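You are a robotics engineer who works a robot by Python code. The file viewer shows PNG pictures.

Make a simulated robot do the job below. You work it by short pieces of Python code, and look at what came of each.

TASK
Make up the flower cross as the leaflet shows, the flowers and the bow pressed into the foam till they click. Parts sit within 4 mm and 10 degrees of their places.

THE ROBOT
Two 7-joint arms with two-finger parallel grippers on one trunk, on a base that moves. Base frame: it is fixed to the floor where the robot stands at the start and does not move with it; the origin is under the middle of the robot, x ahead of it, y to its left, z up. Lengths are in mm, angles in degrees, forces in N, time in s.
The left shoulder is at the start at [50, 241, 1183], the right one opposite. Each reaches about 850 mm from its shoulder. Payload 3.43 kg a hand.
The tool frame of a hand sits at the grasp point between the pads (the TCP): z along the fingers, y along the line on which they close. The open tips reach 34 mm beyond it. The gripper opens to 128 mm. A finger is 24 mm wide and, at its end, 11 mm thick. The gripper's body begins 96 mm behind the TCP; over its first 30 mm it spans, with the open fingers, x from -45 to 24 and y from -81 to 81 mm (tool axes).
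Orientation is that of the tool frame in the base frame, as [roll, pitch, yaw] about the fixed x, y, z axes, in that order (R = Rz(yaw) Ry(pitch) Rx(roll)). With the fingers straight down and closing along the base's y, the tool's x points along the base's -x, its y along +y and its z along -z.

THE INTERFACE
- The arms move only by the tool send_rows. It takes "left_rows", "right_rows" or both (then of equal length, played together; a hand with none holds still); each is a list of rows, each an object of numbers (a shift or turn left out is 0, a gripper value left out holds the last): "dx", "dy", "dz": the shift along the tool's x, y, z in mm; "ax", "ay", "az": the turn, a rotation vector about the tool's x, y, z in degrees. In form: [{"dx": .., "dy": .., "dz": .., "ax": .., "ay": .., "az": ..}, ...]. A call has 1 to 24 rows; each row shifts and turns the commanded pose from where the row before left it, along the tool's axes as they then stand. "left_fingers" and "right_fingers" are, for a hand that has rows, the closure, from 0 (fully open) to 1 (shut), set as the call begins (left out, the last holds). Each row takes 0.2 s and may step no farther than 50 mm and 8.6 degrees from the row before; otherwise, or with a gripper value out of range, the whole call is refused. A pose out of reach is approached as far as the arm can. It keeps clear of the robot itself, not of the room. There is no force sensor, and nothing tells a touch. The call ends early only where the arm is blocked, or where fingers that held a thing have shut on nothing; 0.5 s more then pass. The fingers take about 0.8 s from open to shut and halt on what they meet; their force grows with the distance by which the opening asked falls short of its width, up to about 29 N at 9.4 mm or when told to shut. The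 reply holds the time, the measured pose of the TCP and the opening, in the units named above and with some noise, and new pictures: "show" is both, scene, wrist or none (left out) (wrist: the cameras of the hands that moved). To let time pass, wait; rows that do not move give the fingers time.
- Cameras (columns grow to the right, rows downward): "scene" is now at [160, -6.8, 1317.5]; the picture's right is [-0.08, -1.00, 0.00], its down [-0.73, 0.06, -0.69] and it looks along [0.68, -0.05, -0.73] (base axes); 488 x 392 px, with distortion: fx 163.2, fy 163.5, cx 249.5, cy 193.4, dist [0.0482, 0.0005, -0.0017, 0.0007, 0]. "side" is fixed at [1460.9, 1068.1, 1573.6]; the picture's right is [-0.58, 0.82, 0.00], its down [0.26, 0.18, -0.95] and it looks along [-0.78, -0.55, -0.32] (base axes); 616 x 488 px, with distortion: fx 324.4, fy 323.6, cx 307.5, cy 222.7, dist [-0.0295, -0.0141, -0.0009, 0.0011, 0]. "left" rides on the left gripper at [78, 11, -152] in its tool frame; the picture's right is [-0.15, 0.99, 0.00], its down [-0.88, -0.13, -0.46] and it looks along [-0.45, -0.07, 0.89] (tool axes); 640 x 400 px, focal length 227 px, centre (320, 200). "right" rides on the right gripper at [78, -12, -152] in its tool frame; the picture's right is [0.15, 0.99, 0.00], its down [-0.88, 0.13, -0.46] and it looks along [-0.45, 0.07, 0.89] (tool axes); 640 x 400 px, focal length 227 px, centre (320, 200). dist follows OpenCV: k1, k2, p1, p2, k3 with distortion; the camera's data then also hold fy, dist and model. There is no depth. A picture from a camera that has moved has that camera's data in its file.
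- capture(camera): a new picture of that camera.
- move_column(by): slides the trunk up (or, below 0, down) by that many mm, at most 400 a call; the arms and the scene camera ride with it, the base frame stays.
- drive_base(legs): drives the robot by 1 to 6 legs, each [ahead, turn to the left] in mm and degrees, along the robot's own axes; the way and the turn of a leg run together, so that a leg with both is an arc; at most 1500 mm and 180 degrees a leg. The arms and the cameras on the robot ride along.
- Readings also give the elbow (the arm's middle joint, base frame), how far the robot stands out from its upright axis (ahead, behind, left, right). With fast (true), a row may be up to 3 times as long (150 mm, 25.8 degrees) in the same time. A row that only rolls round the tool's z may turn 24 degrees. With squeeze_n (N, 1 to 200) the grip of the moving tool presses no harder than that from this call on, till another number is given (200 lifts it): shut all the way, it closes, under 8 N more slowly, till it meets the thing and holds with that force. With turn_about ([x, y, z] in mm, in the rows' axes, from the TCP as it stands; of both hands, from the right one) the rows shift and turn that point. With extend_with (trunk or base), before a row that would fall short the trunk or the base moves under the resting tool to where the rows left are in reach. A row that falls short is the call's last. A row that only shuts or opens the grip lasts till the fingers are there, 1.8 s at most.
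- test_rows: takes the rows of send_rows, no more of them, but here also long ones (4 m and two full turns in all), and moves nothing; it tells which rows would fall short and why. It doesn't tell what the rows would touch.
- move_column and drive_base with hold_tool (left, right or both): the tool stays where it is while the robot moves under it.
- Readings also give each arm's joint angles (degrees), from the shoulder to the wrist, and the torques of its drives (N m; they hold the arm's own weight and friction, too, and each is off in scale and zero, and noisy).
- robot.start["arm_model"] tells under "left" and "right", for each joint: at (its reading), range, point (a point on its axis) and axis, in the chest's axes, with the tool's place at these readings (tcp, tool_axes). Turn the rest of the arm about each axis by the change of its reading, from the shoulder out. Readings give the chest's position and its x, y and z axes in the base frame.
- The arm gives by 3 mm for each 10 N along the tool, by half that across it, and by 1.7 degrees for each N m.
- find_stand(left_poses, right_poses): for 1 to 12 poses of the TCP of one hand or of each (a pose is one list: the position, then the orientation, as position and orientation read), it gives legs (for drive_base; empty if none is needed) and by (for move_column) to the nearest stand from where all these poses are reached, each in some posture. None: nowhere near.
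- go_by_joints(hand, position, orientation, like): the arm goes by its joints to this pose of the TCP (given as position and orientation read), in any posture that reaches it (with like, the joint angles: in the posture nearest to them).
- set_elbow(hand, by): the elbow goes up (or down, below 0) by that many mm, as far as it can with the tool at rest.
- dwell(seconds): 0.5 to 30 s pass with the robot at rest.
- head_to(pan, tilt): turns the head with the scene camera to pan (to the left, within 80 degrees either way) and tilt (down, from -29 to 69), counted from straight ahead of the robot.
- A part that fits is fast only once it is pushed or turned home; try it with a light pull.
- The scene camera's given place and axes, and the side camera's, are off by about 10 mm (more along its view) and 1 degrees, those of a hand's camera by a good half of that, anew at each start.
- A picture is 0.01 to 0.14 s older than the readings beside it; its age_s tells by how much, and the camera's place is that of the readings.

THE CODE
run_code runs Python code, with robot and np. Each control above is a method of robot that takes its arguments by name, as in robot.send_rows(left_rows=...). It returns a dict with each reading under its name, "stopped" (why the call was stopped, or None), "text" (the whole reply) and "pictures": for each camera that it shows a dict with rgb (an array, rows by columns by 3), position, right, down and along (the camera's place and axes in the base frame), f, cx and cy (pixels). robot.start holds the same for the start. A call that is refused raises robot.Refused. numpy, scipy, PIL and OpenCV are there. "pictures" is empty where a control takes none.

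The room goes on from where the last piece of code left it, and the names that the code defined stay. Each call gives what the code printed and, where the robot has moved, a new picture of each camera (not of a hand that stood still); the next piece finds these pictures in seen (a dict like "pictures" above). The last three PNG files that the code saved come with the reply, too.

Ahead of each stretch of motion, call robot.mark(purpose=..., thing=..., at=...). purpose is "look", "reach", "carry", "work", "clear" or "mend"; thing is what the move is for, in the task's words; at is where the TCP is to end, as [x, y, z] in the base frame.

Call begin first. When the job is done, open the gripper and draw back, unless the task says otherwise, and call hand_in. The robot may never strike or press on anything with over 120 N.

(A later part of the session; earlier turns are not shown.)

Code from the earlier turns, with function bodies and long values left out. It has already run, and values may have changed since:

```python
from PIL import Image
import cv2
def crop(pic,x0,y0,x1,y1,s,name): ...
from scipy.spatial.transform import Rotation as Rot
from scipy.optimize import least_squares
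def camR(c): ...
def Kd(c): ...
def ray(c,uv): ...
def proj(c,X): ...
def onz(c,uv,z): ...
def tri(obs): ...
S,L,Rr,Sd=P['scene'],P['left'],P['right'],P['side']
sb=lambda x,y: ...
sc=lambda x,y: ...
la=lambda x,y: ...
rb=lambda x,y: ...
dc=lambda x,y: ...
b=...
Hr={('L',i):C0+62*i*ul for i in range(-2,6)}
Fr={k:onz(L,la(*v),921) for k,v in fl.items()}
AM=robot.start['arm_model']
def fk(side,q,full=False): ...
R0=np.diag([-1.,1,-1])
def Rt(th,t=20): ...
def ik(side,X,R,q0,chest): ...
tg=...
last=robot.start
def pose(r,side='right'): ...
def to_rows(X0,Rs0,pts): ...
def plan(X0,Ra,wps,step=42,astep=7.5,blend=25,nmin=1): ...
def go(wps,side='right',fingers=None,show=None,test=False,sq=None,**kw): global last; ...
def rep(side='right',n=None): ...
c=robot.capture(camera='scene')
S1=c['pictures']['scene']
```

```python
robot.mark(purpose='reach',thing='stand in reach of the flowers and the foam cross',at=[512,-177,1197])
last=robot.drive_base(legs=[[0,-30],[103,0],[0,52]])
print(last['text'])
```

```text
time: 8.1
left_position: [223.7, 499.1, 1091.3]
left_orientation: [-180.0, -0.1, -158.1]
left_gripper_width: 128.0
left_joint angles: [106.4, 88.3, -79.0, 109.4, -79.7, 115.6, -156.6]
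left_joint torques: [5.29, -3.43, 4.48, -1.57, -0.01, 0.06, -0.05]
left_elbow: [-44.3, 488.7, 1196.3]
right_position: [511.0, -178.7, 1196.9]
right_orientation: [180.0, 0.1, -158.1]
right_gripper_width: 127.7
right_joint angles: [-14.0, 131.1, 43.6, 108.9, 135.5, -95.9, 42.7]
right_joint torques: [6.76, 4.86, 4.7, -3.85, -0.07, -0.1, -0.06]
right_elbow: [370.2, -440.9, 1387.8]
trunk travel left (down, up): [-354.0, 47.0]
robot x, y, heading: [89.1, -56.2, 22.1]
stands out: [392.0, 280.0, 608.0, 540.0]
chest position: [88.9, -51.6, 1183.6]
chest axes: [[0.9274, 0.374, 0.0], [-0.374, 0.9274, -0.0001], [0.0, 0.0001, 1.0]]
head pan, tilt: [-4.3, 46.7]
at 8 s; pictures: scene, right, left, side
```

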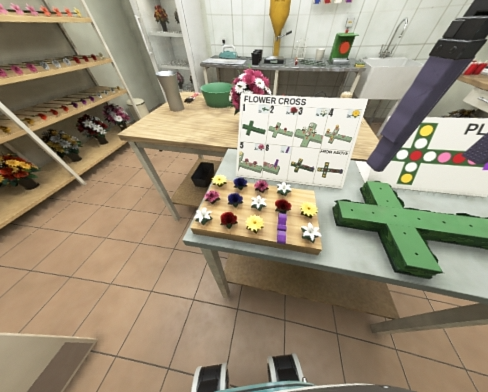

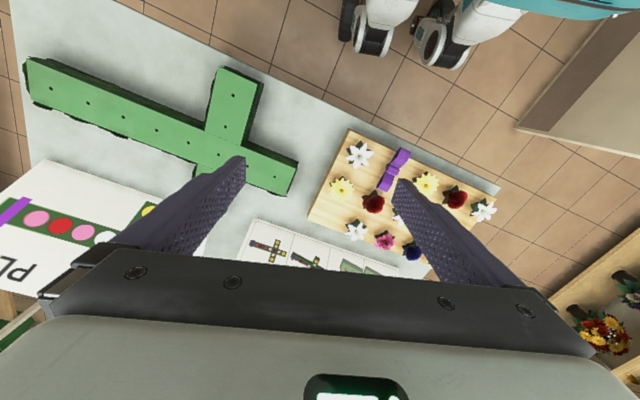

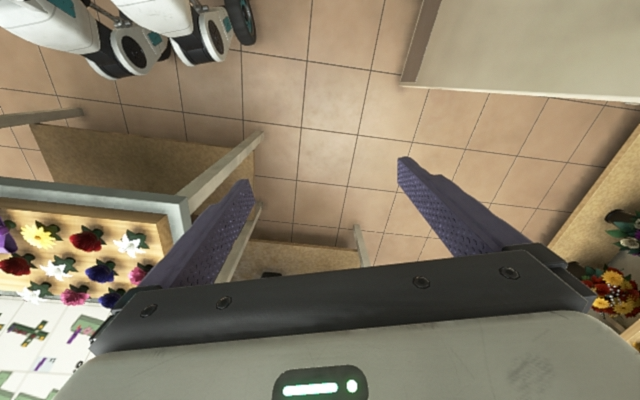

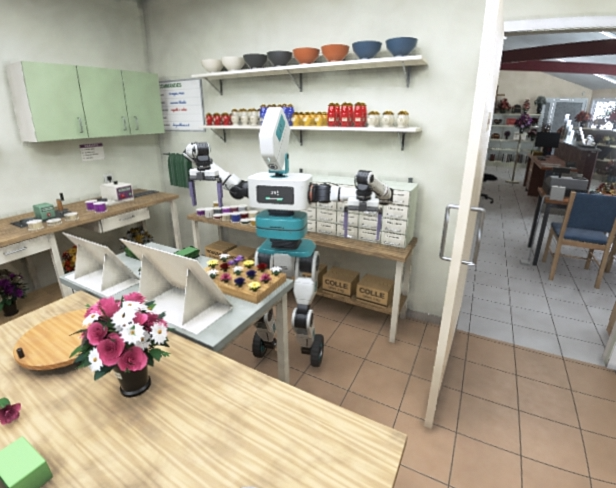

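```python
S2=seen['scene']
robot.mark(purpose='look',thing='foam cross and flowers',at=last['right_position'])
last=robot.head_to(pan=-40,tilt=45)
def snap(cam='right',n=6,v=False):
    ps=[robot.capture(camera=cam)['pictures'][cam] for i in range(n)]
    c=dict(ps[-1]);c['rgb']=np.mean([p['rgb'] for p in ps],0).round().astype(np.uint8)
    c['position']=np.mean([p['position'] for p in ps],0)
    Rm=Rot.from_matrix([camR(p) for p in ps]).mean().as_matrix()
    c['right'],c['down'],c['along']=Rm.T
    if v:print(np.std([p['position'] for p in ps],0),np.std([p['along'] for p in ps],0)*57.3)
    return c
V={'r0':Rr}
V['r1']=snap(v=True);S3=snap('scene',v=True)
crop(S3,90,80,400,290,4,'a.png')
crop(V['r1'],10,40,330,260,4,'b.png')
crop(V['r1'],300,120,510,280,6,'c.png')
CH=np.array(last['chest position']);RC=np.array(last['chest axes']).T
def ikw(X,R,q0): return ik('right',RC.T@(np.array(X)-CH),RC.T@R,np.array(q0,float),np.zeros(3))
qn=[85,45,-88,105,70,-85,70]
for n,p,th in tg:
    R=Rt(th);X=np.r_[p[:2],912]-24*R[:,2]
    q,e=ikw(X,R,qn);print(n,th,q.round(),round(e,1))
print(go([([560,-15,1030],Rt(7))],test=True)['text'])
```

```text
[0. 0. 0.] [0. 0. 0.]
[0. 0. 0.] [0. 0. 0.]
R13 0 [ 84.  34. -88. 113.  65. -94. 100.] 0.0
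L0 0 [ 84.  89. -89. 113.  73. -72.  49.] 0.0
R01 10 [ 84.   6. -89. 101.  65. -97. 106.] 0.0
L3 -20 [ 85.  97. -90.  92.  78. -69.  39.] 0.0
W04 -20 [  82.   43.  -88.  134.   68. -105.  130.] 0.0
A1 -5 [ 84.  78. -88.  99.  73. -73.  50.] 0.0
W23 -20 [ 85.  27. -88.  92.  66. -95. 106.] 0.0
L1 -58 [ 84.  80. -88. 102.  69. -90. 102.] 0.0
W12 -20 [  84.   15.  -88.   94.   67. -101.  119.] 0.0
L-1 -58 [ 84.  65. -87. 106.  69. -98. 120.] 0.0
W00 10 [ 85.  -7. -90.  84.  65. -95. 102.] 0.0
A-1 7 [ 84. 100. -91. 125.  74. -69.  43.] 0.0
Y14 7 [ 84.  51. -88. 124.  65. -89.  87.] 0.0
A2 7 [ 83.  70. -85.  81.  79. -70.  28.] 0.0
Y20 30 [ 86.  -3. -88.  58.  69. -77.  54.] 0.0
L-2 -58 [  84.   55.  -87.  104.   70. -101.  127.] 0.0
Y02 7 [ 83.  19. -89. 116.  65. -99. 110.] 0.0
A-2 25 [ 86. 114. -93. 133.  80. -65.  18.] 0.0
P10 0 [ 86.  -9. -89.  65.  66. -92.  96.] 0.0
L2 -60 [ 84.  85. -88.  96.  69. -87.  94.] 0.0
P22 -20 [ 85.  13. -88.  78.  66. -95. 106.] 0.0
L4 -58 [ 84.  89. -89.  78.  72. -78.  71.] 0.0
B 7 [ 83.  33. -89. 128.  65. -98. 108.] 0.0
L5 7 [ 86.  92. -92.  53. 103. -67. -26.] 0.0
every row is in reach
at 10 s; pictures: scene, side, a.png, b.png, c.png
```

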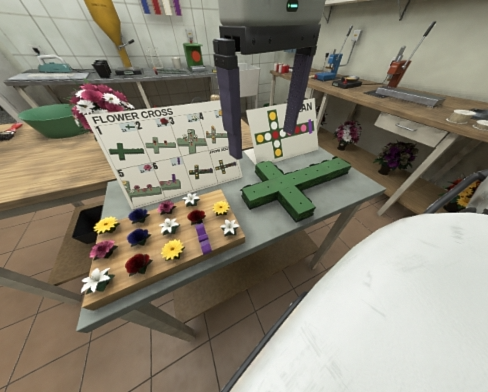

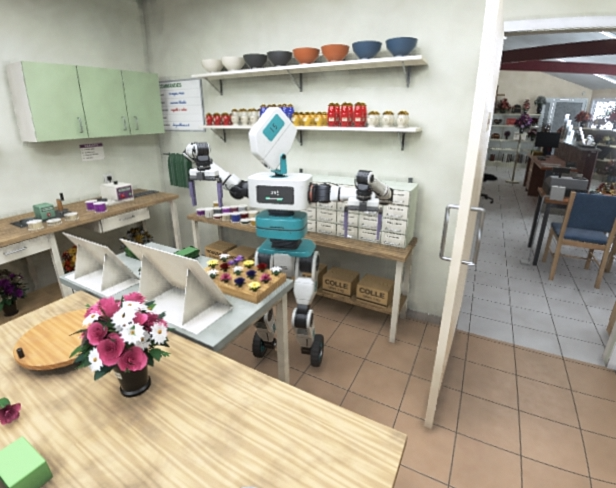

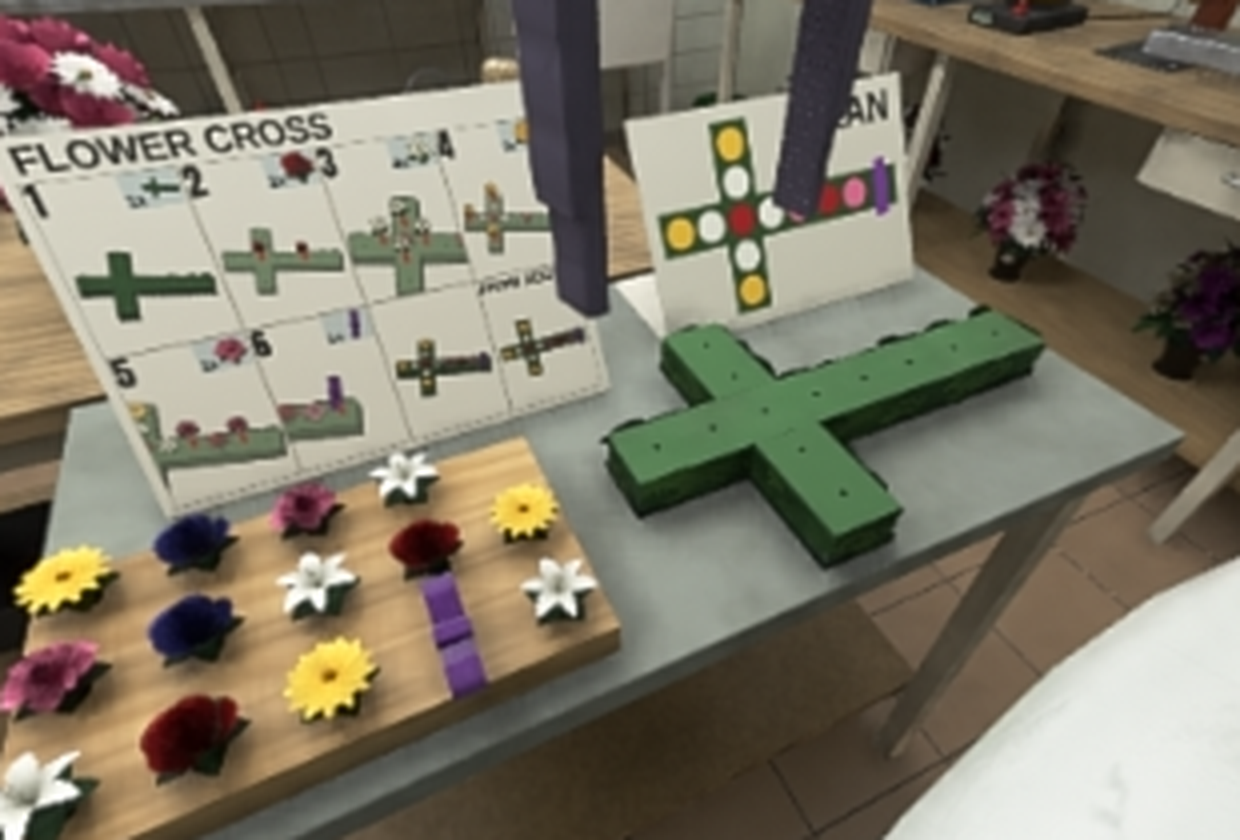

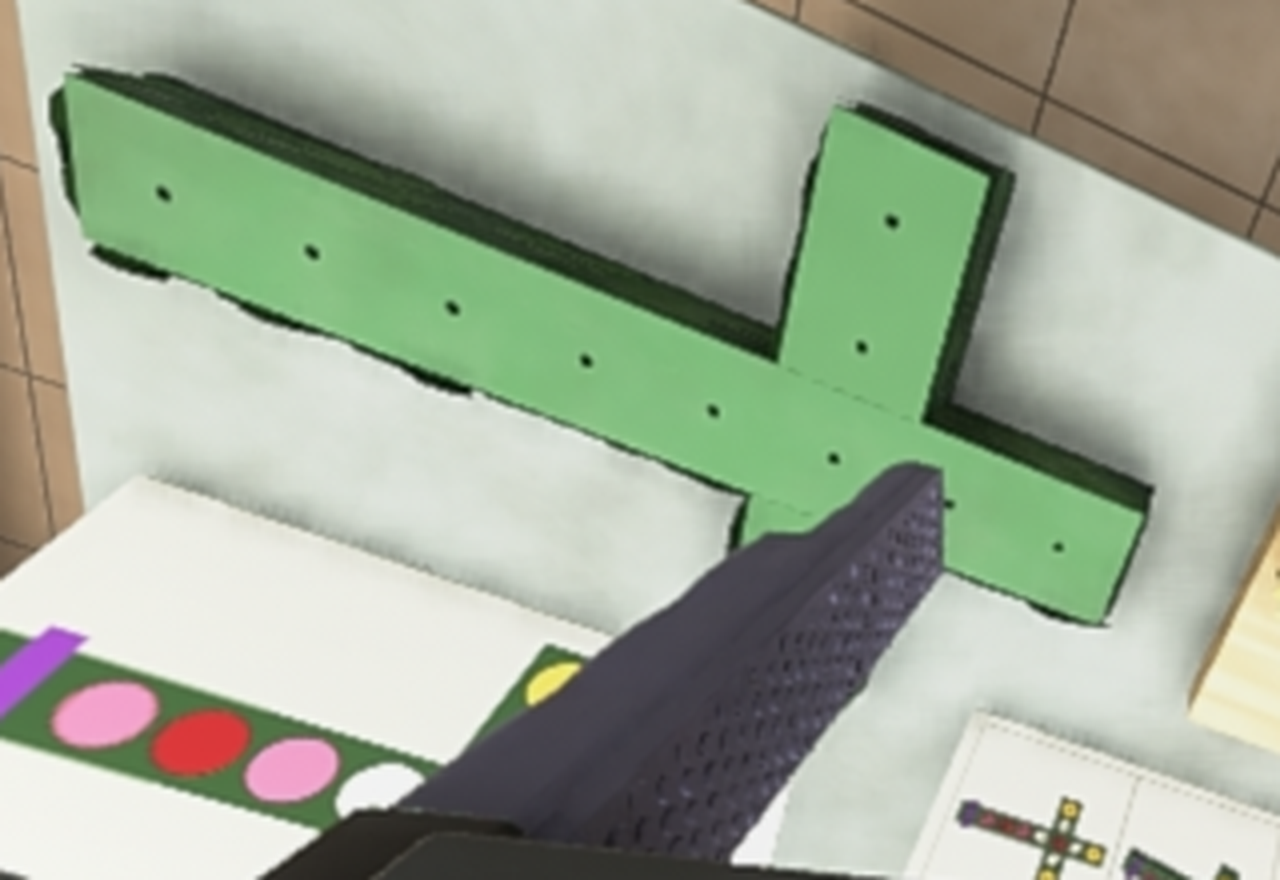

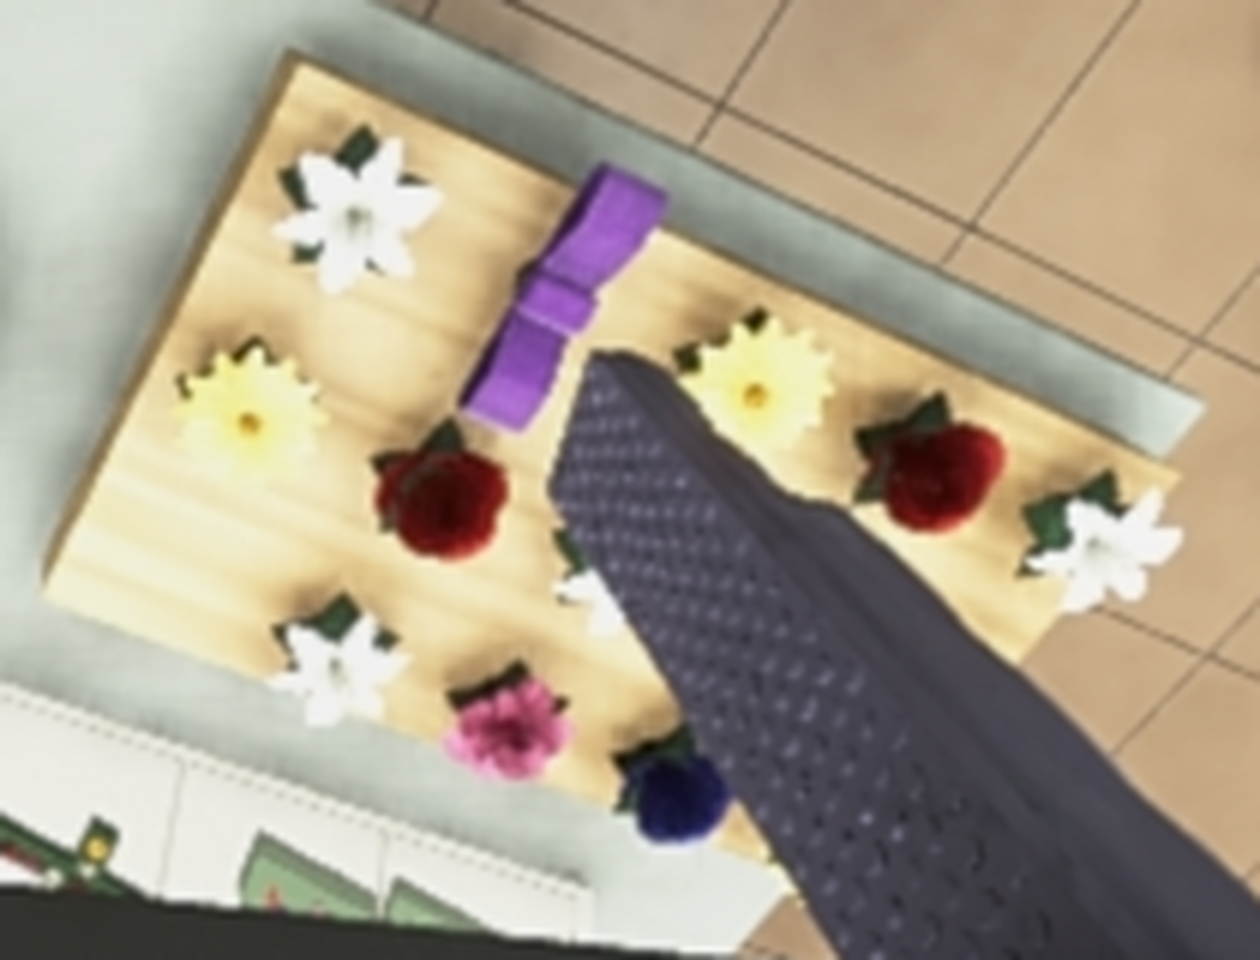

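```python
def tst(pts):
    X0,Ra=pose(last);return robot.test_rows(right_rows=to_rows(X0,Ra,[(np.array(x,float),r) for x,r in pts]))['text']
def TCP(p,z,R,g=24): return np.r_[p[:2],z]-g*R[:,2]
print(tst([(TCP(Fr['R01'],1000,Rt(7)),Rt(7)),(TCP(Fr['R01'],912,Rt(7)),Rt(7))]))
q0=np.array(last['right_joint angles'])
X=TCP(Fr['R01'],1010,Rt(7));q1,e=ikw(X,Rt(7),[100,20,-88,105,70,-85,70]);print(X,q1,e)
for u in np.linspace(0,1,11):
    x,r=fk('right',q0+(q1-q0)*u);print(round(u,1),RC@x+CH,RC@r[:,2])
def dark_blob(c,uv,rad=4):
    g=c['rgb'][:,:,1].astype(float);u,v=uv
    H,W=g.shape
    if not(rad+8<u<W-rad-9 and rad+8<v<H-rad-9):return None
    gs=cv2.GaussianBlur(g,(0,0),1.0)
    x,y=int(round(u)),int(round(v));w=gs[y-rad:y+rad+1,x-rad:x+rad+1]
    j,i=np.unravel_index(w.argmin(),w.shape);return refine(c,(x-rad+i,y-rad+j))
def refine(c,uv,r=3.2):
    rgb=c['rgb'].astype(float);g=rgb[:,:,1];yy,xx=np.mgrid[:g.shape[0],:g.shape[1]];u,v=uv
    for it in range(3):
        d=np.hypot(xx-u,yy-v);ring=(d>r)&(d<r+2);m=d<=r
        bg=np.median(g[ring]);col=rgb[ring]
        w=np.clip(bg*0.93-g[m],0,None)
        if w.sum()<20:return None
        u,v=(w*xx[m]).sum()/w.sum(),(w*yy[m]).sum()/w.sum()
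    if (col[:,1]-col[:,0]).min()<12 or g[ring].std()>0.08*bg:return None
    return np.array([u,v])
for k in V:
    print(k,{h:(None if (b:=dark_blob(V[k],proj(V[k],np.r_[p,887]),6)) is None else b.round(1).tolist()) for h,p in Hr.items()})
```

```text
right hand would fall short: row 1, 2 (row 1: joint 1, 2 at its end (1 is at the shoulder); short by 163.0 mm and 11.0 degrees; another posture of the arm reaches the last pose; with extend_with the robot looks for a place from which the rows are in reach)
[ 478.2   137.55 1032.55] [ 99.97   5.25 -86.94  98.89  81.34 -98.64 107.23] 0.0012206724450484086
0.0 [ 511.26 -177.85 1197.5 ] [ 0.  0. -1.]
0.1 [ 542.16 -240.99 1189.92] [ 0.03  0.14 -0.99]
0.2 [ 561.39 -279.96 1158.03] [ 0.03  0.28 -0.96]
0.3 [ 575.69 -282.47 1112.61] [-0.01  0.41 -0.91]
0.4 [ 586.2  -246.55 1068.71] [-0.08  0.5  -0.86]
0.5 [ 588.98 -180.32 1038.16] [-0.16  0.53 -0.83]
0.6 [ 579.04  -98.45 1024.67] [-0.23  0.5  -0.84]
0.7 [ 555.29  -16.85 1023.78] [-0.24  0.4  -0.88]
0.8 [ 523.28   52.33 1027.36] [-0.15  0.27 -0.95]
0.9 [ 493.88  103.47 1029.82] [ 0.05  0.14 -0.99]
1.0 [ 478.24  137.57 1032.55] [ 0.34  0.04 -0.94]
r0 {('L', -2): [327.4, 254.5], ('L', -1): [304.2, 254.1], ('L', 0): [280.5, 253.5], ('L', 1): [257.0, 253.2], ('L', 2): None, ('L', 3): None, ('L', 4): None, ('L', 5): None, ('A', -2): [278.2, 212.9], ('A', -1): [279.6, 234.3], ('A', 1): None, ('A', 2): None}
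r1 {('L', -2): [274.1, 176.3], ('L', -1): None, ('L', 0): None, ('L', 1): [187.9, 142.3], ('L', 2): [156.1, 129.8], ('L', 3): [122.7, 116.6], ('L', 4): [87.5, 102.6], ('L', 5): [50.4, 88.0], ('A', -2): [232.5, 94.9], ('A', -1): [225.0, 126.4], ('A', 1): None, ('A', 2): None}
at 10 s; pictures: scene, side
```

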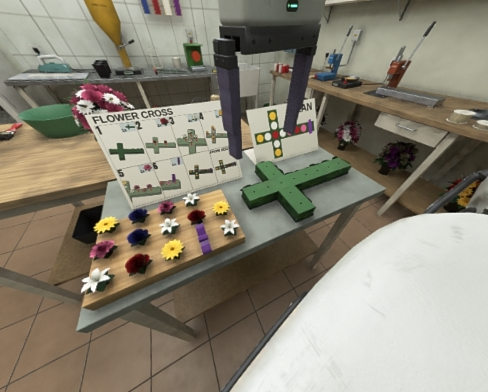

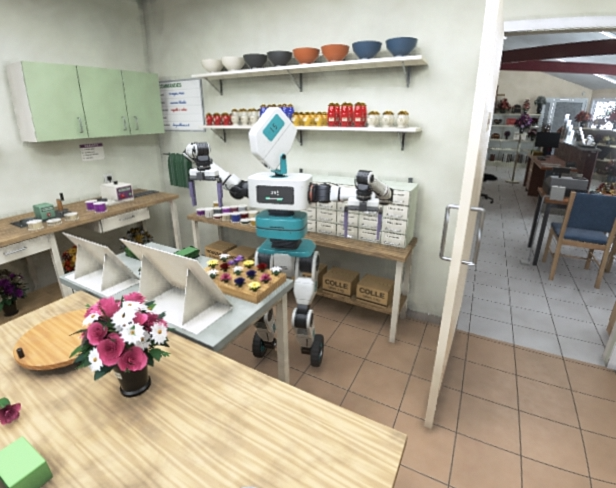

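```python
def eul(R): return Rot.from_matrix(R).as_euler('xyz',degrees=True).tolist()
X=np.array([472.,125.,1045.]);q1,e=ikw(X,Rt(7),[100,20,-88,105,70,-85,70]);print(q1,e)
robot.mark(purpose='reach',thing='red flower',at=TCP(Fr['R01'],912,Rt(7)).round().tolist())
last=robot.go_by_joints(hand='right',position=X.tolist(),orientation=eul(Rt(7)),like=q1.tolist());rep()
V['r2']=snap()
crop(V['r2'],0,40,480,300,3,'a.png')
```

```text
[101.79   6.91 -86.13 101.86  83.62 -99.46 108.57] 0.0012782328472519988
Traceback (most recent call last):
  File "code12", line 5, in <module>
    last=robot.go_by_joints(hand='right',position=X.tolist(),orientation=eul(Rt(7)),like=q1.tolist());rep()
Refused: it found no way there; nothing moved
at 10 s; pictures: scene, side
```

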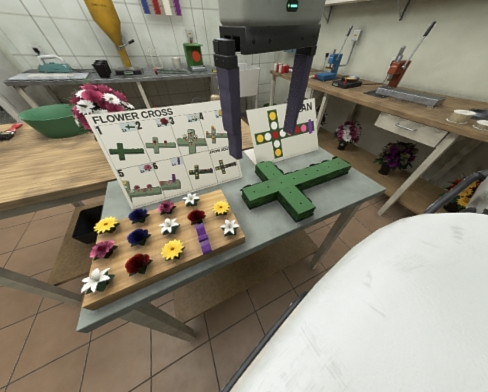

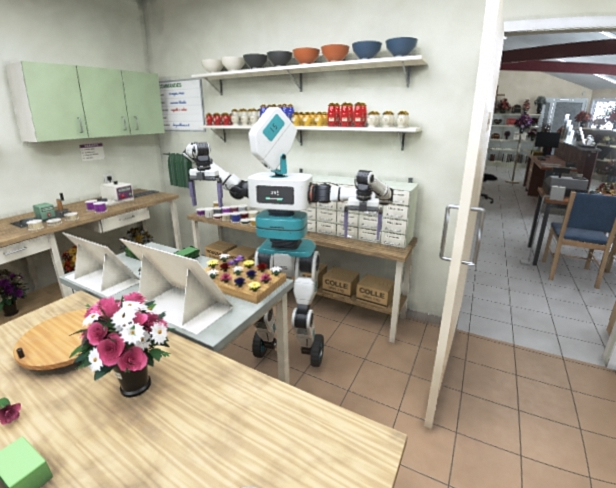

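```python
done=False
for X,R in [([480,125,1080],Rt(7)),([490,110,1100],Rt(20)),([520,60,1090],Rt(15)),([570,-10,1060],Rt(22)),([560,-10,1100],Rt(22)),([540,-60,1120],Rt(22,10))]:
    for ql in ([100,20,-88,105,70,-85,70],[115,30,-70,105,100,-85,70]):
        q1,e=ikw(X,R,ql)
        try:
            last=robot.go_by_joints(hand='right',position=X,orientation=eul(R),like=q1.tolist());done=True;print('ok',X,q1);break
        except robot.Refused as ex: print(X,q1.round(),ex)
    if done:break
rep()
if done:
    V['r2']=snap()
    crop(V['r2'],0,40,480,300,3,'a.png')
```

```text
[480, 125, 1080] [ 105.    7.  -84.   99.   87. -101.  105.] it found no way there; nothing moved
[480, 125, 1080] [112.   8. -90.  99.  93. -95. 105.] it found no way there; nothing moved
[490, 110, 1100] [107.  13. -82. 103.  88. -99.  91.] it found no way there; nothing moved
[490, 110, 1100] [112.  14. -87. 103.  93. -93.  91.] it found no way there; nothing moved
[520, 60, 1090] [106.  23. -83. 109.  88. -99.  92.] it found no way there; nothing moved
[520, 60, 1090] [111.  23. -88. 109.  91. -94.  92.] it found no way there; nothing moved
ok [570, -10, 1060] [101.66  40.12 -84.39 115.53  84.34 -92.92  74.92]
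t 13.8 rows None stopped None pos [568.9, -9.2, 1060.2] [-179.9, 20.0, -158.0] w 127.7 q [99.6, 39.6, -81.8, 115.3, 83.3, -94.8, 74.8] tau [11.8, -0.55, 6.33, -1.01, -0.44, -0.05, -0.02] chest [89.0, -51.6, 1183.4]
at 14 s; pictures: scene, right, side, a.png
```

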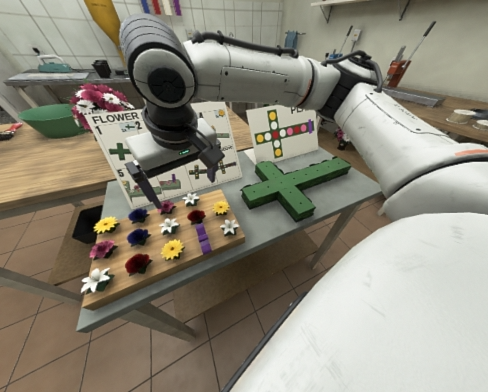

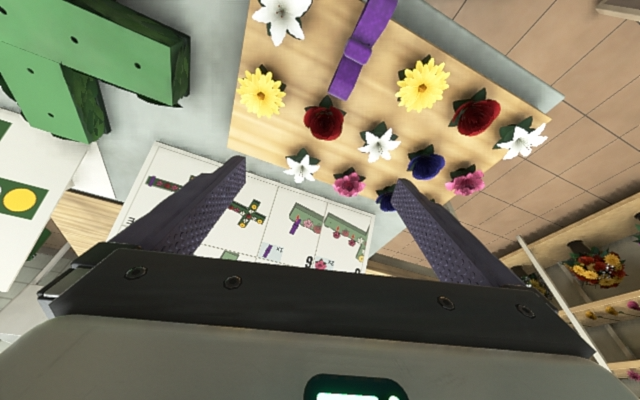

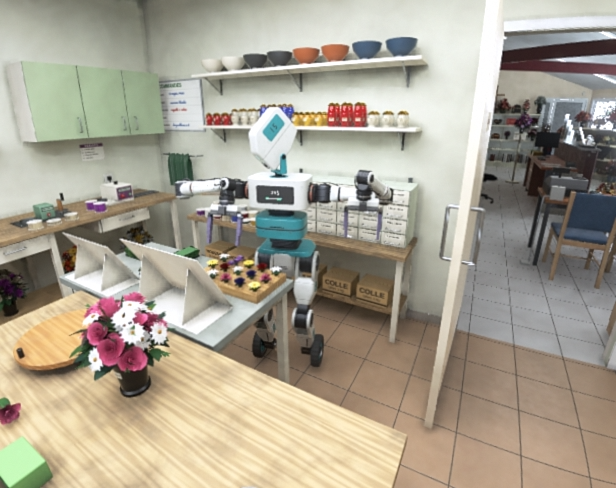

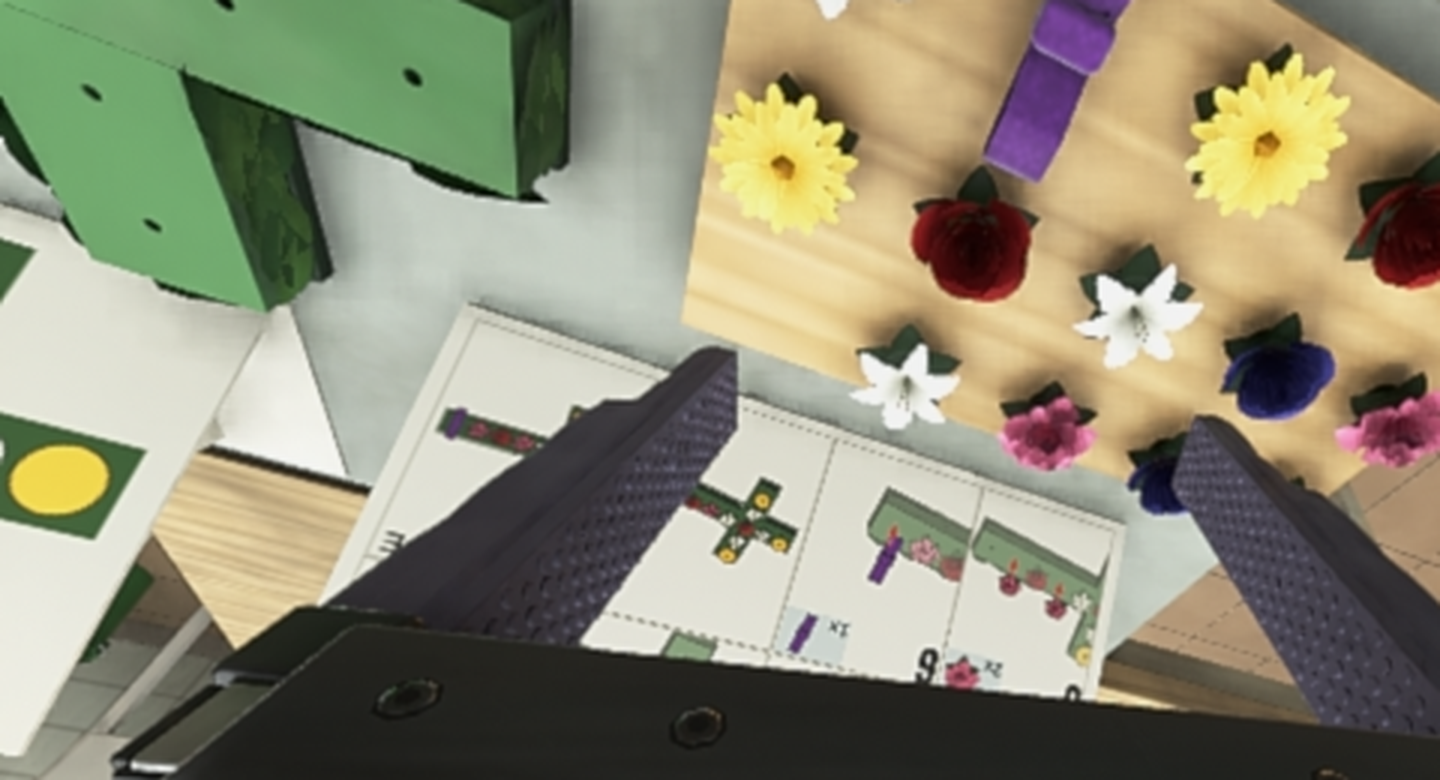

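```python
def ycentre(c,uv,rad=7):
    rgb=c['rgb'].astype(float);g=cv2.GaussianBlur(rgb[:,:,1],(0,0),1.2);H,W=g.shape
    x,y=int(round(uv[0])),int(round(uv[1]))
    if not(rad+12<x<W-rad-12 and rad+12<y<H-rad-12):return None
    w=g[y-rad:y+rad+1,x-rad:x+rad+1];j,i=np.unravel_index(w.argmin(),w.shape);u,v=x-rad+i,y-rad+j
    g=rgb[:,:,1];yy,xx=np.mgrid[:H,:W];r=rad*0.8
    for it in range(3):
        d=np.hypot(xx-u,yy-v);ring=(d>r)&(d<r+2);m=d<=r;bg=np.median(g[ring])
        w=np.clip(bg*0.88-g[m],0,bg*0.2)
        if w.sum()<10:return None
        u,v=(w*xx[m]).sum()/w.sum(),(w*yy[m]).sum()/w.sum()
    if (rgb[ring][:,0]-rgb[ring][:,2]).min()<40:return None
    return np.array([u,v])
OB={k:{} for k in V}
for k in V:
    for h,p in Hr.items():
        b=dark_blob(V[k],proj(V[k],np.r_[p,890]),7)
        if b is not None:OB[k][h]=b
OB['r0']['L',2]=refine(V['r0'],rb(215,332));OB['r0']['L',3]=refine(V['r0'],rb(120,330),2.2)
OB['r1']['L',0]=refine(V['r1'],(10+834/4-.5,40+458/4-.5))
rc=lambda x,y:np.array((300+x/6-.5,120+y/6-.5));r2=lambda x,y:np.array((x/3-.5,40+y/3-.5))
for h,uv in {('L',-2):(413,77),('L',-1):(225,2),('A',1):(92,93),('A',2):(152,226)}.items(): OB['r2'][h]=refine(V['r2'],r2(*uv),5)
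OB['r0']['Y14']=ycentre(V['r0'],rb(825,319),3)
OB['r1']['Y14']=ycentre(V['r1'],rc(250,423),4);OB['r1']['Y02']=ycentre(V['r1'],rc(756,394),4)
OB['r2']['Y14']=ycentre(V['r2'],r2(783,167),7);OB['r2']['Y02']=ycentre(V['r2'],r2(1267,146),7)
OB['r0']['bNR']=np.array(rb(783,127));OB['r1']['bNR']=rc(301,62)
OB['r1']['bFR']=rc(42,597);OB['r2']['bFR']=r2(683,322)
OB['r0']['bNL']=np.array(rb(1428,145));OB['r1']['bNL']=rc(1183,472)
for k in OB: OB[k]={a:b for a,b in OB[k].items() if b is not None}
PT={'Y14':np.array([591,-81,921.]),'Y02':np.array([496,61,921.]),'bNR':np.array([486,-124,890.]),'bFR':np.array([700,-100,890.]),'bNL':np.array([443,242,890.])}
XC=np.array([675.6,-331.4,888,7.4,62.]);HE=np.zeros(7)
def hole(h,xc=None):
    xc=XC if xc is None else xc;a=np.radians(xc[3])
    d=np.array([np.sin(a),-np.cos(a),0]) if h[0]=='L' else np.array([np.cos(a),np.sin(a),0])
    return xc[:3]+d*xc[4]*h[1]
def cor(c,he=None,dv=None):
    he=HE if he is None else he
    Rc=camR(c);p=c['position']+Rc@he[:3];Rc=Rc@cv2.Rodrigues(np.radians(he[3:6]))[0]
    if dv is not None:p=p+dv[:3];Rc=Rc@cv2.Rodrigues(np.radians(dv[3:]))[0]
    d=dict(c);d['position']=p;d['right'],d['down'],d['along']=Rc.T;d['f']=c['f']*(1+he[6]/100);return d
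def pj(c,X):
    q=(np.array(X)-c['position'])@camR(c);return q[...,:2]/q[...,2:]*c['f']+[c['cx'],c['cy']]
DV={}
def BA(v=True):
    global XC,HE
    ks=[k for k in OB if OB[k]];pn=list(PT)
    x0=np.r_[HE,XC,np.ravel([PT[p] for p in pn]),np.zeros(6*len(ks))]
    def res(x,pr=False):
        he,xc=x[:7],x[7:12];pts=dict(zip(pn,x[12:12+3*len(pn)].reshape(-1,3)));dv=x[12+3*len(pn):].reshape(-1,6)
        r=[he/[5,5,5,.6,.6,.6,.5],(dv/[.4,.4,.4,.07,.07,.07]).ravel(),(x[12:12+3*len(pn)]-x0[12:12+3*len(pn)])/200]
        for k,d in zip(ks,dv):
            c=cor(V[k],he,d);n=list(OB[k])
            e=pj(c,[hole(h,xc) if isinstance(h,tuple) else pts[h] for h in n])-np.array([OB[k][h] for h in n])
            s=np.array([.25 if isinstance(h,tuple) or h[0]=='h' else .5 for h in n])
            r.append((e/s[:,None]).ravel())
            if pr:print(k,len(n),'max',np.abs(e).max().round(2),n[np.abs(e).max(1).argmax()],d)
        return np.concatenate(r)
    s=least_squares(res,x0,loss='soft_l1',f_scale=2);x=s.x
    sd=np.sqrt(np.diag(np.linalg.inv(s.jac.T@s.jac)))
    HE,XC=x[:7],x[7:12]
    for i,p in enumerate(pn):PT[p]=x[12+3*i:15+3*i]
    for k,d in zip(ks,x[12+3*len(pn):].reshape(-1,6)):DV[k]=d
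    if v:res(x,True)
    print('HE',HE,sd[:7]);print('XC',XC,sd[7:12])
    if v:print(PT)
BA()
crop(V['r2'],220,0,560,220,4,'a.png')
```

```text
r0 10 max 0.32 bNR [ 0.01  0.01  0.12 -0.02  0.02  0.01]
r1 13 max 0.28 bNR [-0.01 -0.13 -0.21  0.03 -0.01  0.  ]
r2 7 max 0.27 ('A', 1) [ 0.    0.11  0.09 -0.01 -0.   -0.01]
HE [ 0.06  1.57  4.9   0.21  0.54 -0.05  0.27] [3.56 3.79 2.89 0.19 0.19 0.28 0.42]
XC [ 654.16 -323.32  903.91    6.75   58.03] [2.62 5.65 5.52 0.32 0.4 ]
{'Y14': array([589.58, -78.42, 924.1 ]), 'Y02': array([494.18,  60.98, 927.62]), 'bNR': array([ 484.86, -123.14,  889.86]), 'bFR': array([702.64, -97.52, 894.04]), 'bNL': array([440.49, 241.38, 895.16])}
at 14 s; pictures: a.png
```

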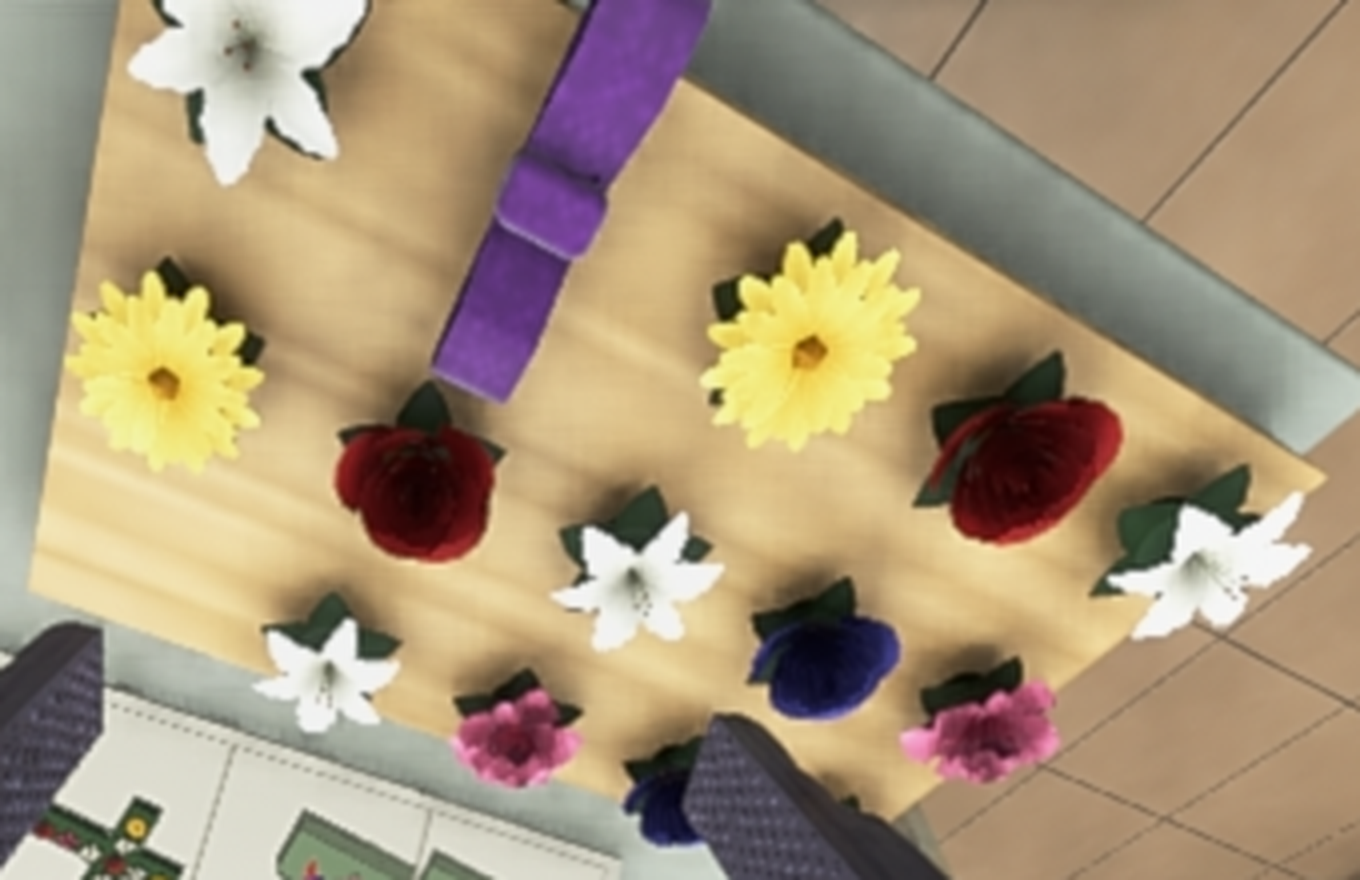

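```python
X,R=pose(last);c=V['r2']
CT=dict(c);CT['position']=R.T@(c['position']-X);CT['right'],CT['down'],CT['along']=(R.T@camR(c)).T
print(CT['position'],camR(CT).T.round(4).tolist())
tips=[[12,-64,34],[-12,-64,34],[12,64,34],[-12,64,34],[12,-75,34],[12,75,34]]
print(pj(CT,tips),pj(cor(CT),tips))
def draw(c,box,s,name,pts=(),lines=(),gain=1.):
    x0,y0,x1,y1=box
    im=np.array(Image.fromarray(c['rgb']).crop(box).resize((int((x1-x0)*s),int((y1-y0)*s)),Image.LANCZOS))
    im=(255*(im/255.)**(1/gain)).astype(np.uint8).copy()
    f=lambda p:(int(round((p[0]+.5-x0)*s)),int(round((p[1]+.5-y0)*s)))
    for p in pts:cv2.drawMarker(im,f(p),(0,255,255),cv2.MARKER_CROSS,12,1)
    for l in lines:cv2.polylines(im,[np.array([f(p) for p in l])],False,(0,255,255),1)
    if name:Image.fromarray(im).save(name)
    return im
a=draw(c,(200,140,270,220),10,None,pj(cor(CT),tips),gain=1.6);b=draw(c,(375,160,445,240),10,None,pj(cor(CT),tips),gain=1.6)
Image.fromarray(np.hstack([a,b])).save('a.png')
c=V['r1']
a=draw(c,(200,140,270,220),10,None,pj(cor(CT),tips),gain=1.6);b=draw(c,(375,160,445,240),10,None,pj(cor(CT),tips),gain=1.6)
Image.fromarray(np.hstack([a,b])).save('b.png')
Sd1=snap('side',10)
draw(Sd1,(200,245,295,305),14,'c.png',gain=1.3)
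```

```text
[  76.16  -12.8  -151.14] [[0.1459, 0.9893, -0.0016], [-0.8805, 0.1291, -0.4562], [-0.4511, 0.068, 0.8899]]
[[248.12 158.8 ]
 [248.04 184.84]
 [395.58 179.44]
 [387.89 203.34]
 [234.82 156.94]
 [407.65 181.13]] [[243.65 156.33]
 [243.62 183.32]
 [395.22 177.99]
 [387.29 202.56]
 [229.87 154.36]
 [407.54 179.75]]
at 14 s; pictures: a.png, b.png, c.png
```

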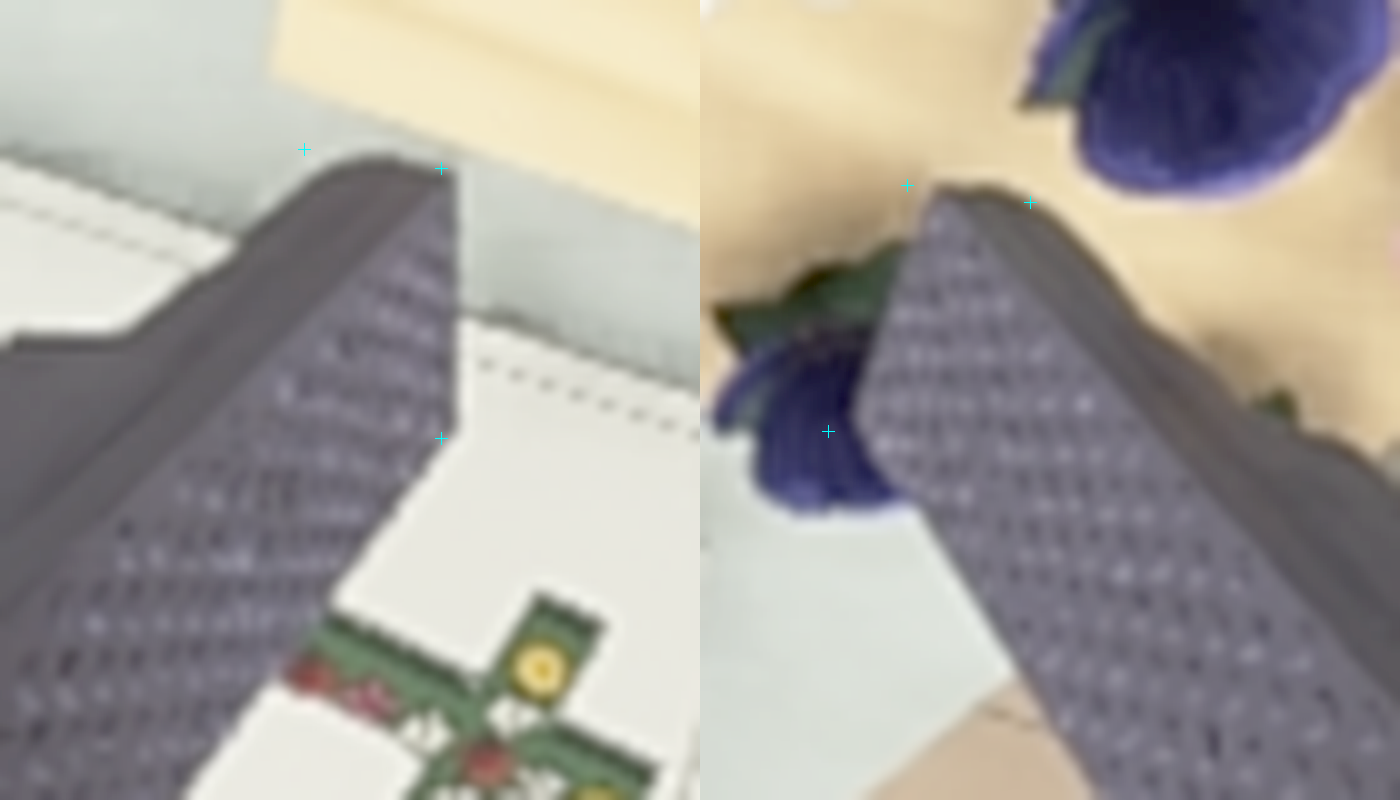

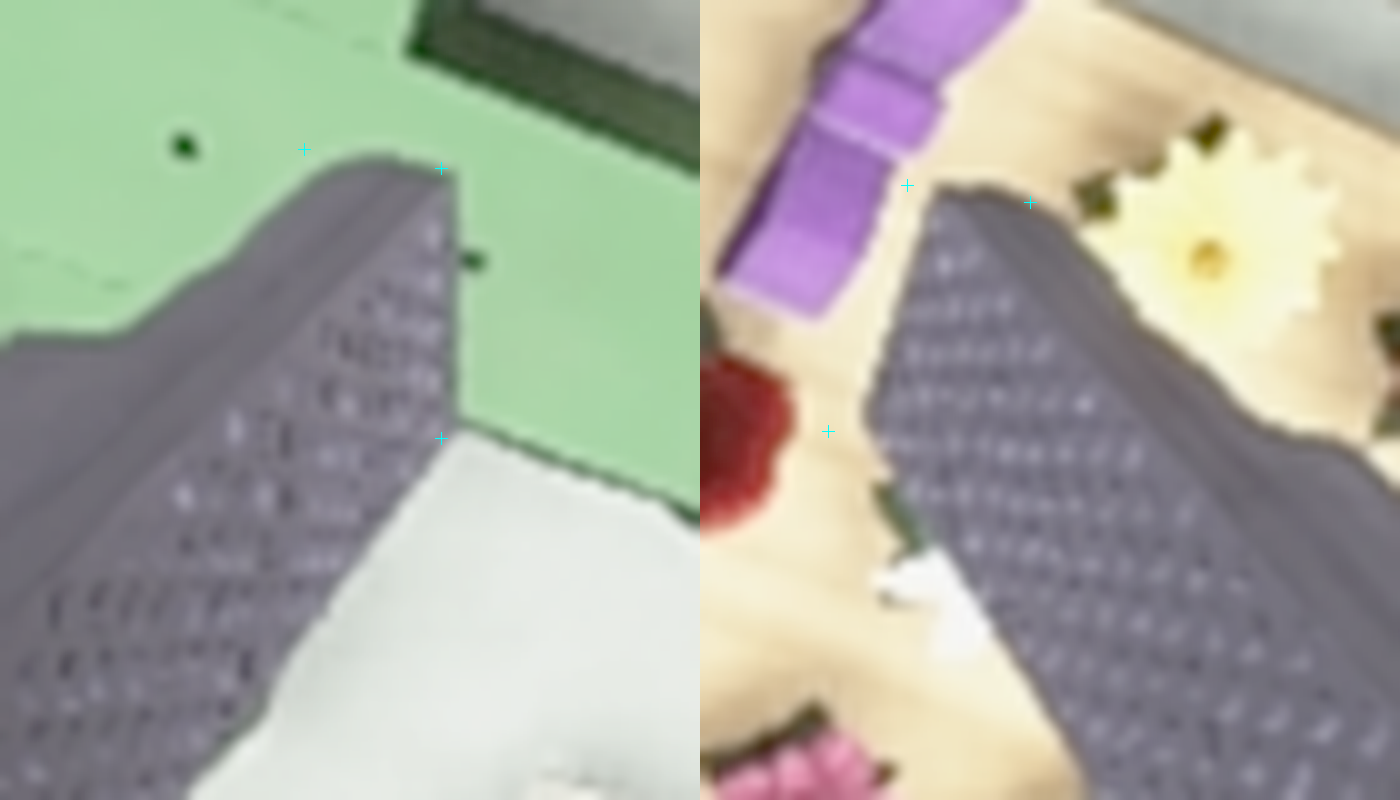

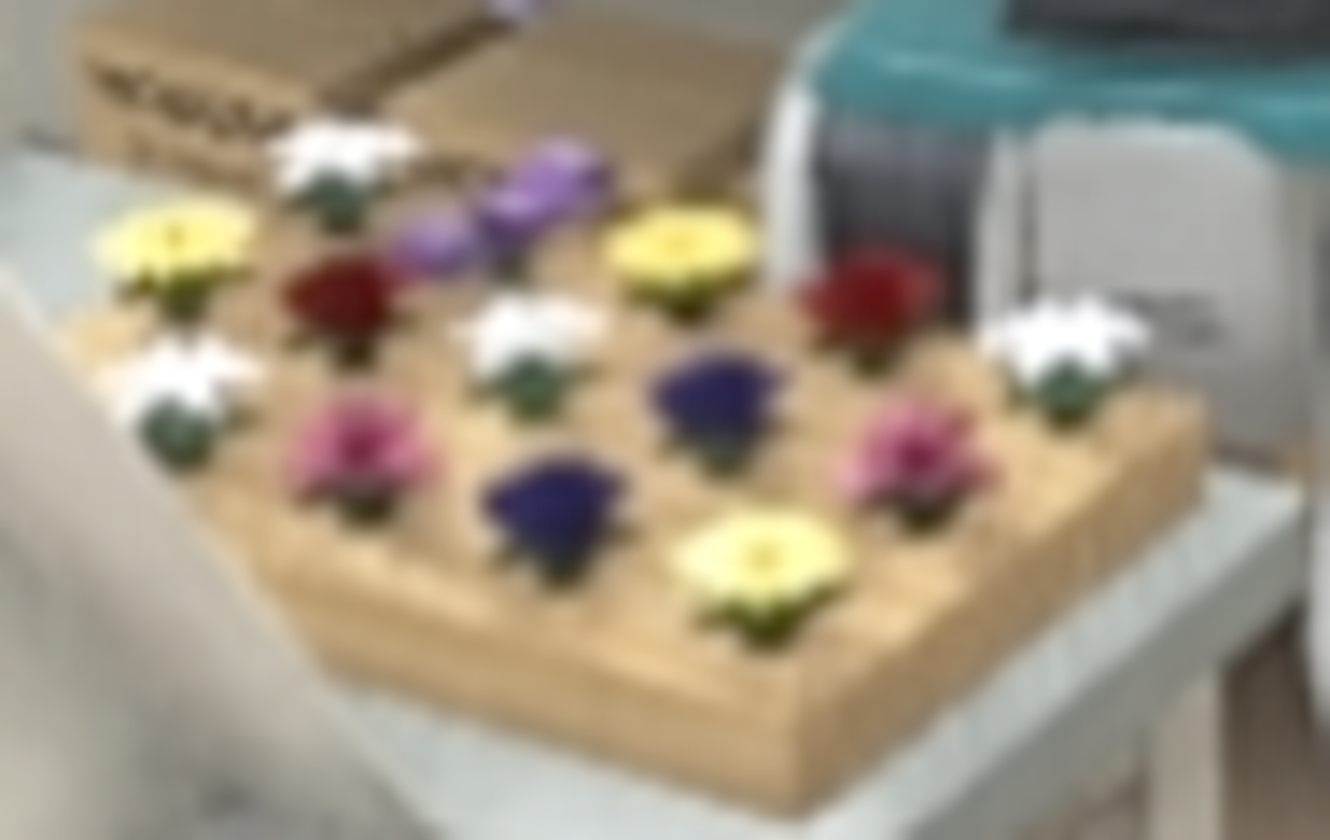

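```python
X,R=pose(robot.start);c=Rr
CT=dict(c);CT['position']=R.T@(c['position']-X);CT['right'],CT['down'],CT['along']=(R.T@camR(c)).T
print(CT['position'],camR(CT).T.round(4).tolist())
X,R=pose(robot.start,'left');print(R.T@(L['position']-X),(R.T@camR(L)).T.round(4).tolist())
print(V['r1']['position'],V['r2']['position'],seen['right']['position'])
CT['position']=np.array([77.6,-11.6,-152.3])
CT['right'],CT['down'],CT['along']=Rot.from_matrix(np.array([[.146,.9893,0],[-.880,.130,-.4565],[-.4516,.0666,.8897]]).T).as_matrix().T
TIPS=[([12,-64,34],(245.1,157.1)),([-12,-64,34],(245.6,182.5)),([12,64,34],(398.1,178.0)),([-12,64,34],(390.6,202.0))]
def BA(v=True):
    global XC,HE
    ks=[k for k in OB if OB[k]];pn=list(PT)
    x0=np.r_[HE,XC,np.ravel([PT[p] for p in pn]),np.ravel([DV.get(k,np.zeros(6)) for k in ks])]
    def res(x,pr=False):
        he,xc=x[:7],x[7:12];pts=dict(zip(pn,x[12:12+3*len(pn)].reshape(-1,3)));dv=x[12+3*len(pn):].reshape(-1,6)
        r=[he/[5,5,5,.6,.6,.6,.5],(dv/[.4,.4,.4,.07,.07,.07]).ravel(),(x[12:12+3*len(pn)]-x0[12:12+3*len(pn)])/200]
        e=pj(cor(CT,he),[t[0] for t in TIPS])-[t[1] for t in TIPS];r.append(e.ravel()/.8)
        if pr:print('tips',e.ravel())
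        for ch in 'bY':
            z=np.array([pts[p][2] for p in pn if p[0]==ch or (ch=='b' and p[0]=='h')]);r.append((z-z.mean())/.4)
        for k,d in zip(ks,dv):
            c=cor(V[k],he,d);n=list(OB[k])
            e=pj(c,[hole(h,xc) if isinstance(h,tuple) else pts[h] for h in n])-np.array([OB[k][h] for h in n])
            s=np.array([.25 if isinstance(h,tuple) or h[0]=='h' else .5 for h in n])
            r.append((e/s[:,None]).ravel())
            if pr:print(k,len(n),'max',np.abs(e).max().round(2),n[np.abs(e).max(1).argmax()],d)
        return np.concatenate(r)
    s=least_squares(res,x0,loss='soft_l1',f_scale=2,x_scale='jac',max_nfev=30);x=s.x
    sd=np.sqrt(np.diag(np.linalg.inv(s.jac.T@s.jac)))
    HE,XC=x[:7],x[7:12]
    for i,p in enumerate(pn):PT[p]=x[12+3*i:15+3*i]
    for k,d in zip(ks,x[12+3*len(pn):].reshape(-1,6)):DV[k]=d
    if v:res(x,True)
    print('HE',HE,sd[:7]);print('XC',XC,sd[7:12])
    if v:print(PT)
BA()
c=cor(V['r2'],dv=DV['r2']);zf=PT['Y14'][2]
f4=lambda x,y:(220+x/4-.5,y/4-.5)
for n,uv in {'W04':(242,52),'R13':(418,492),'W12':(634,582),'W23':(325,675),'P22':(517,742),'U21':(822,660),'P10':(985,735),'R01':(1035,465),'W00':(1205,562),'B':(550,212)}.items(): print(n,onz(c,f4(*uv),zf))
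```

```text
[  76.88  -12.8  -152.48] [[0.1462, 0.9892, -0.0017], [-0.8803, 0.1293, -0.4565], [-0.4513, 0.0682, 0.8897]]
[  76.3   11.1 -152.8] [[-0.1455, 0.9893, 0.0006], [-0.8797, -0.1291, -0.4578], [-0.4528, -0.0672, 0.8891]]
[ 444.6 -217.5 1349.8] [ 459.3  -67.  1176.2] [ 459.3  -67.  1176.2]
tips [ 0.51 -0.79 -0.02  0.94 -0.09 -0.27 -0.65  0.46]
r0 10 max 0.4 bNR [ 0.03  0.16  0.11 -0.03  0.06 -0.  ]
r1 13 max 0.3 bNR [ 0.03 -0.26 -0.09  0.03 -0.05 -0.  ]
r2 7 max 0.26 ('A', 1) [-0.06  0.09 -0.02  0.01  0.    0.  ]
HE [-2.8   1.98  7.97  0.2   0.47  0.12  0.06] [0.55 0.7  1.25 0.17 0.12 0.16 0.37]
XC [ 657.67 -326.63  900.29    6.55   58.31] [1.33 1.25 1.75 0.18 0.23]
{'Y14': array([593.87, -80.1 , 920.02]), 'Y02': array([498.48,  62.93, 920.01]), 'bNR': array([ 487.55, -125.69,  889.14]), 'bFR': array([708.13, -99.75, 889.19]), 'bNL': array([445.09, 244.09, 889.19])}
W04 [517.37 -89.42 920.02]
R13 [585.26  -4.19 920.02]
W12 [575.68  70.33 920.02]
W23 [662.16   3.31 920.02]
P22 [652.25  79.32 920.02]
U21 [566.05 144.27 920.02]
P10 [558.86 219.86 920.02]
R01 [487.36 140.28 920.02]
W00 [480.01 211.56 920.02]
B [507.44 -14.01 920.02]
at 14 s; pictures: none, as the robot has not moved
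```

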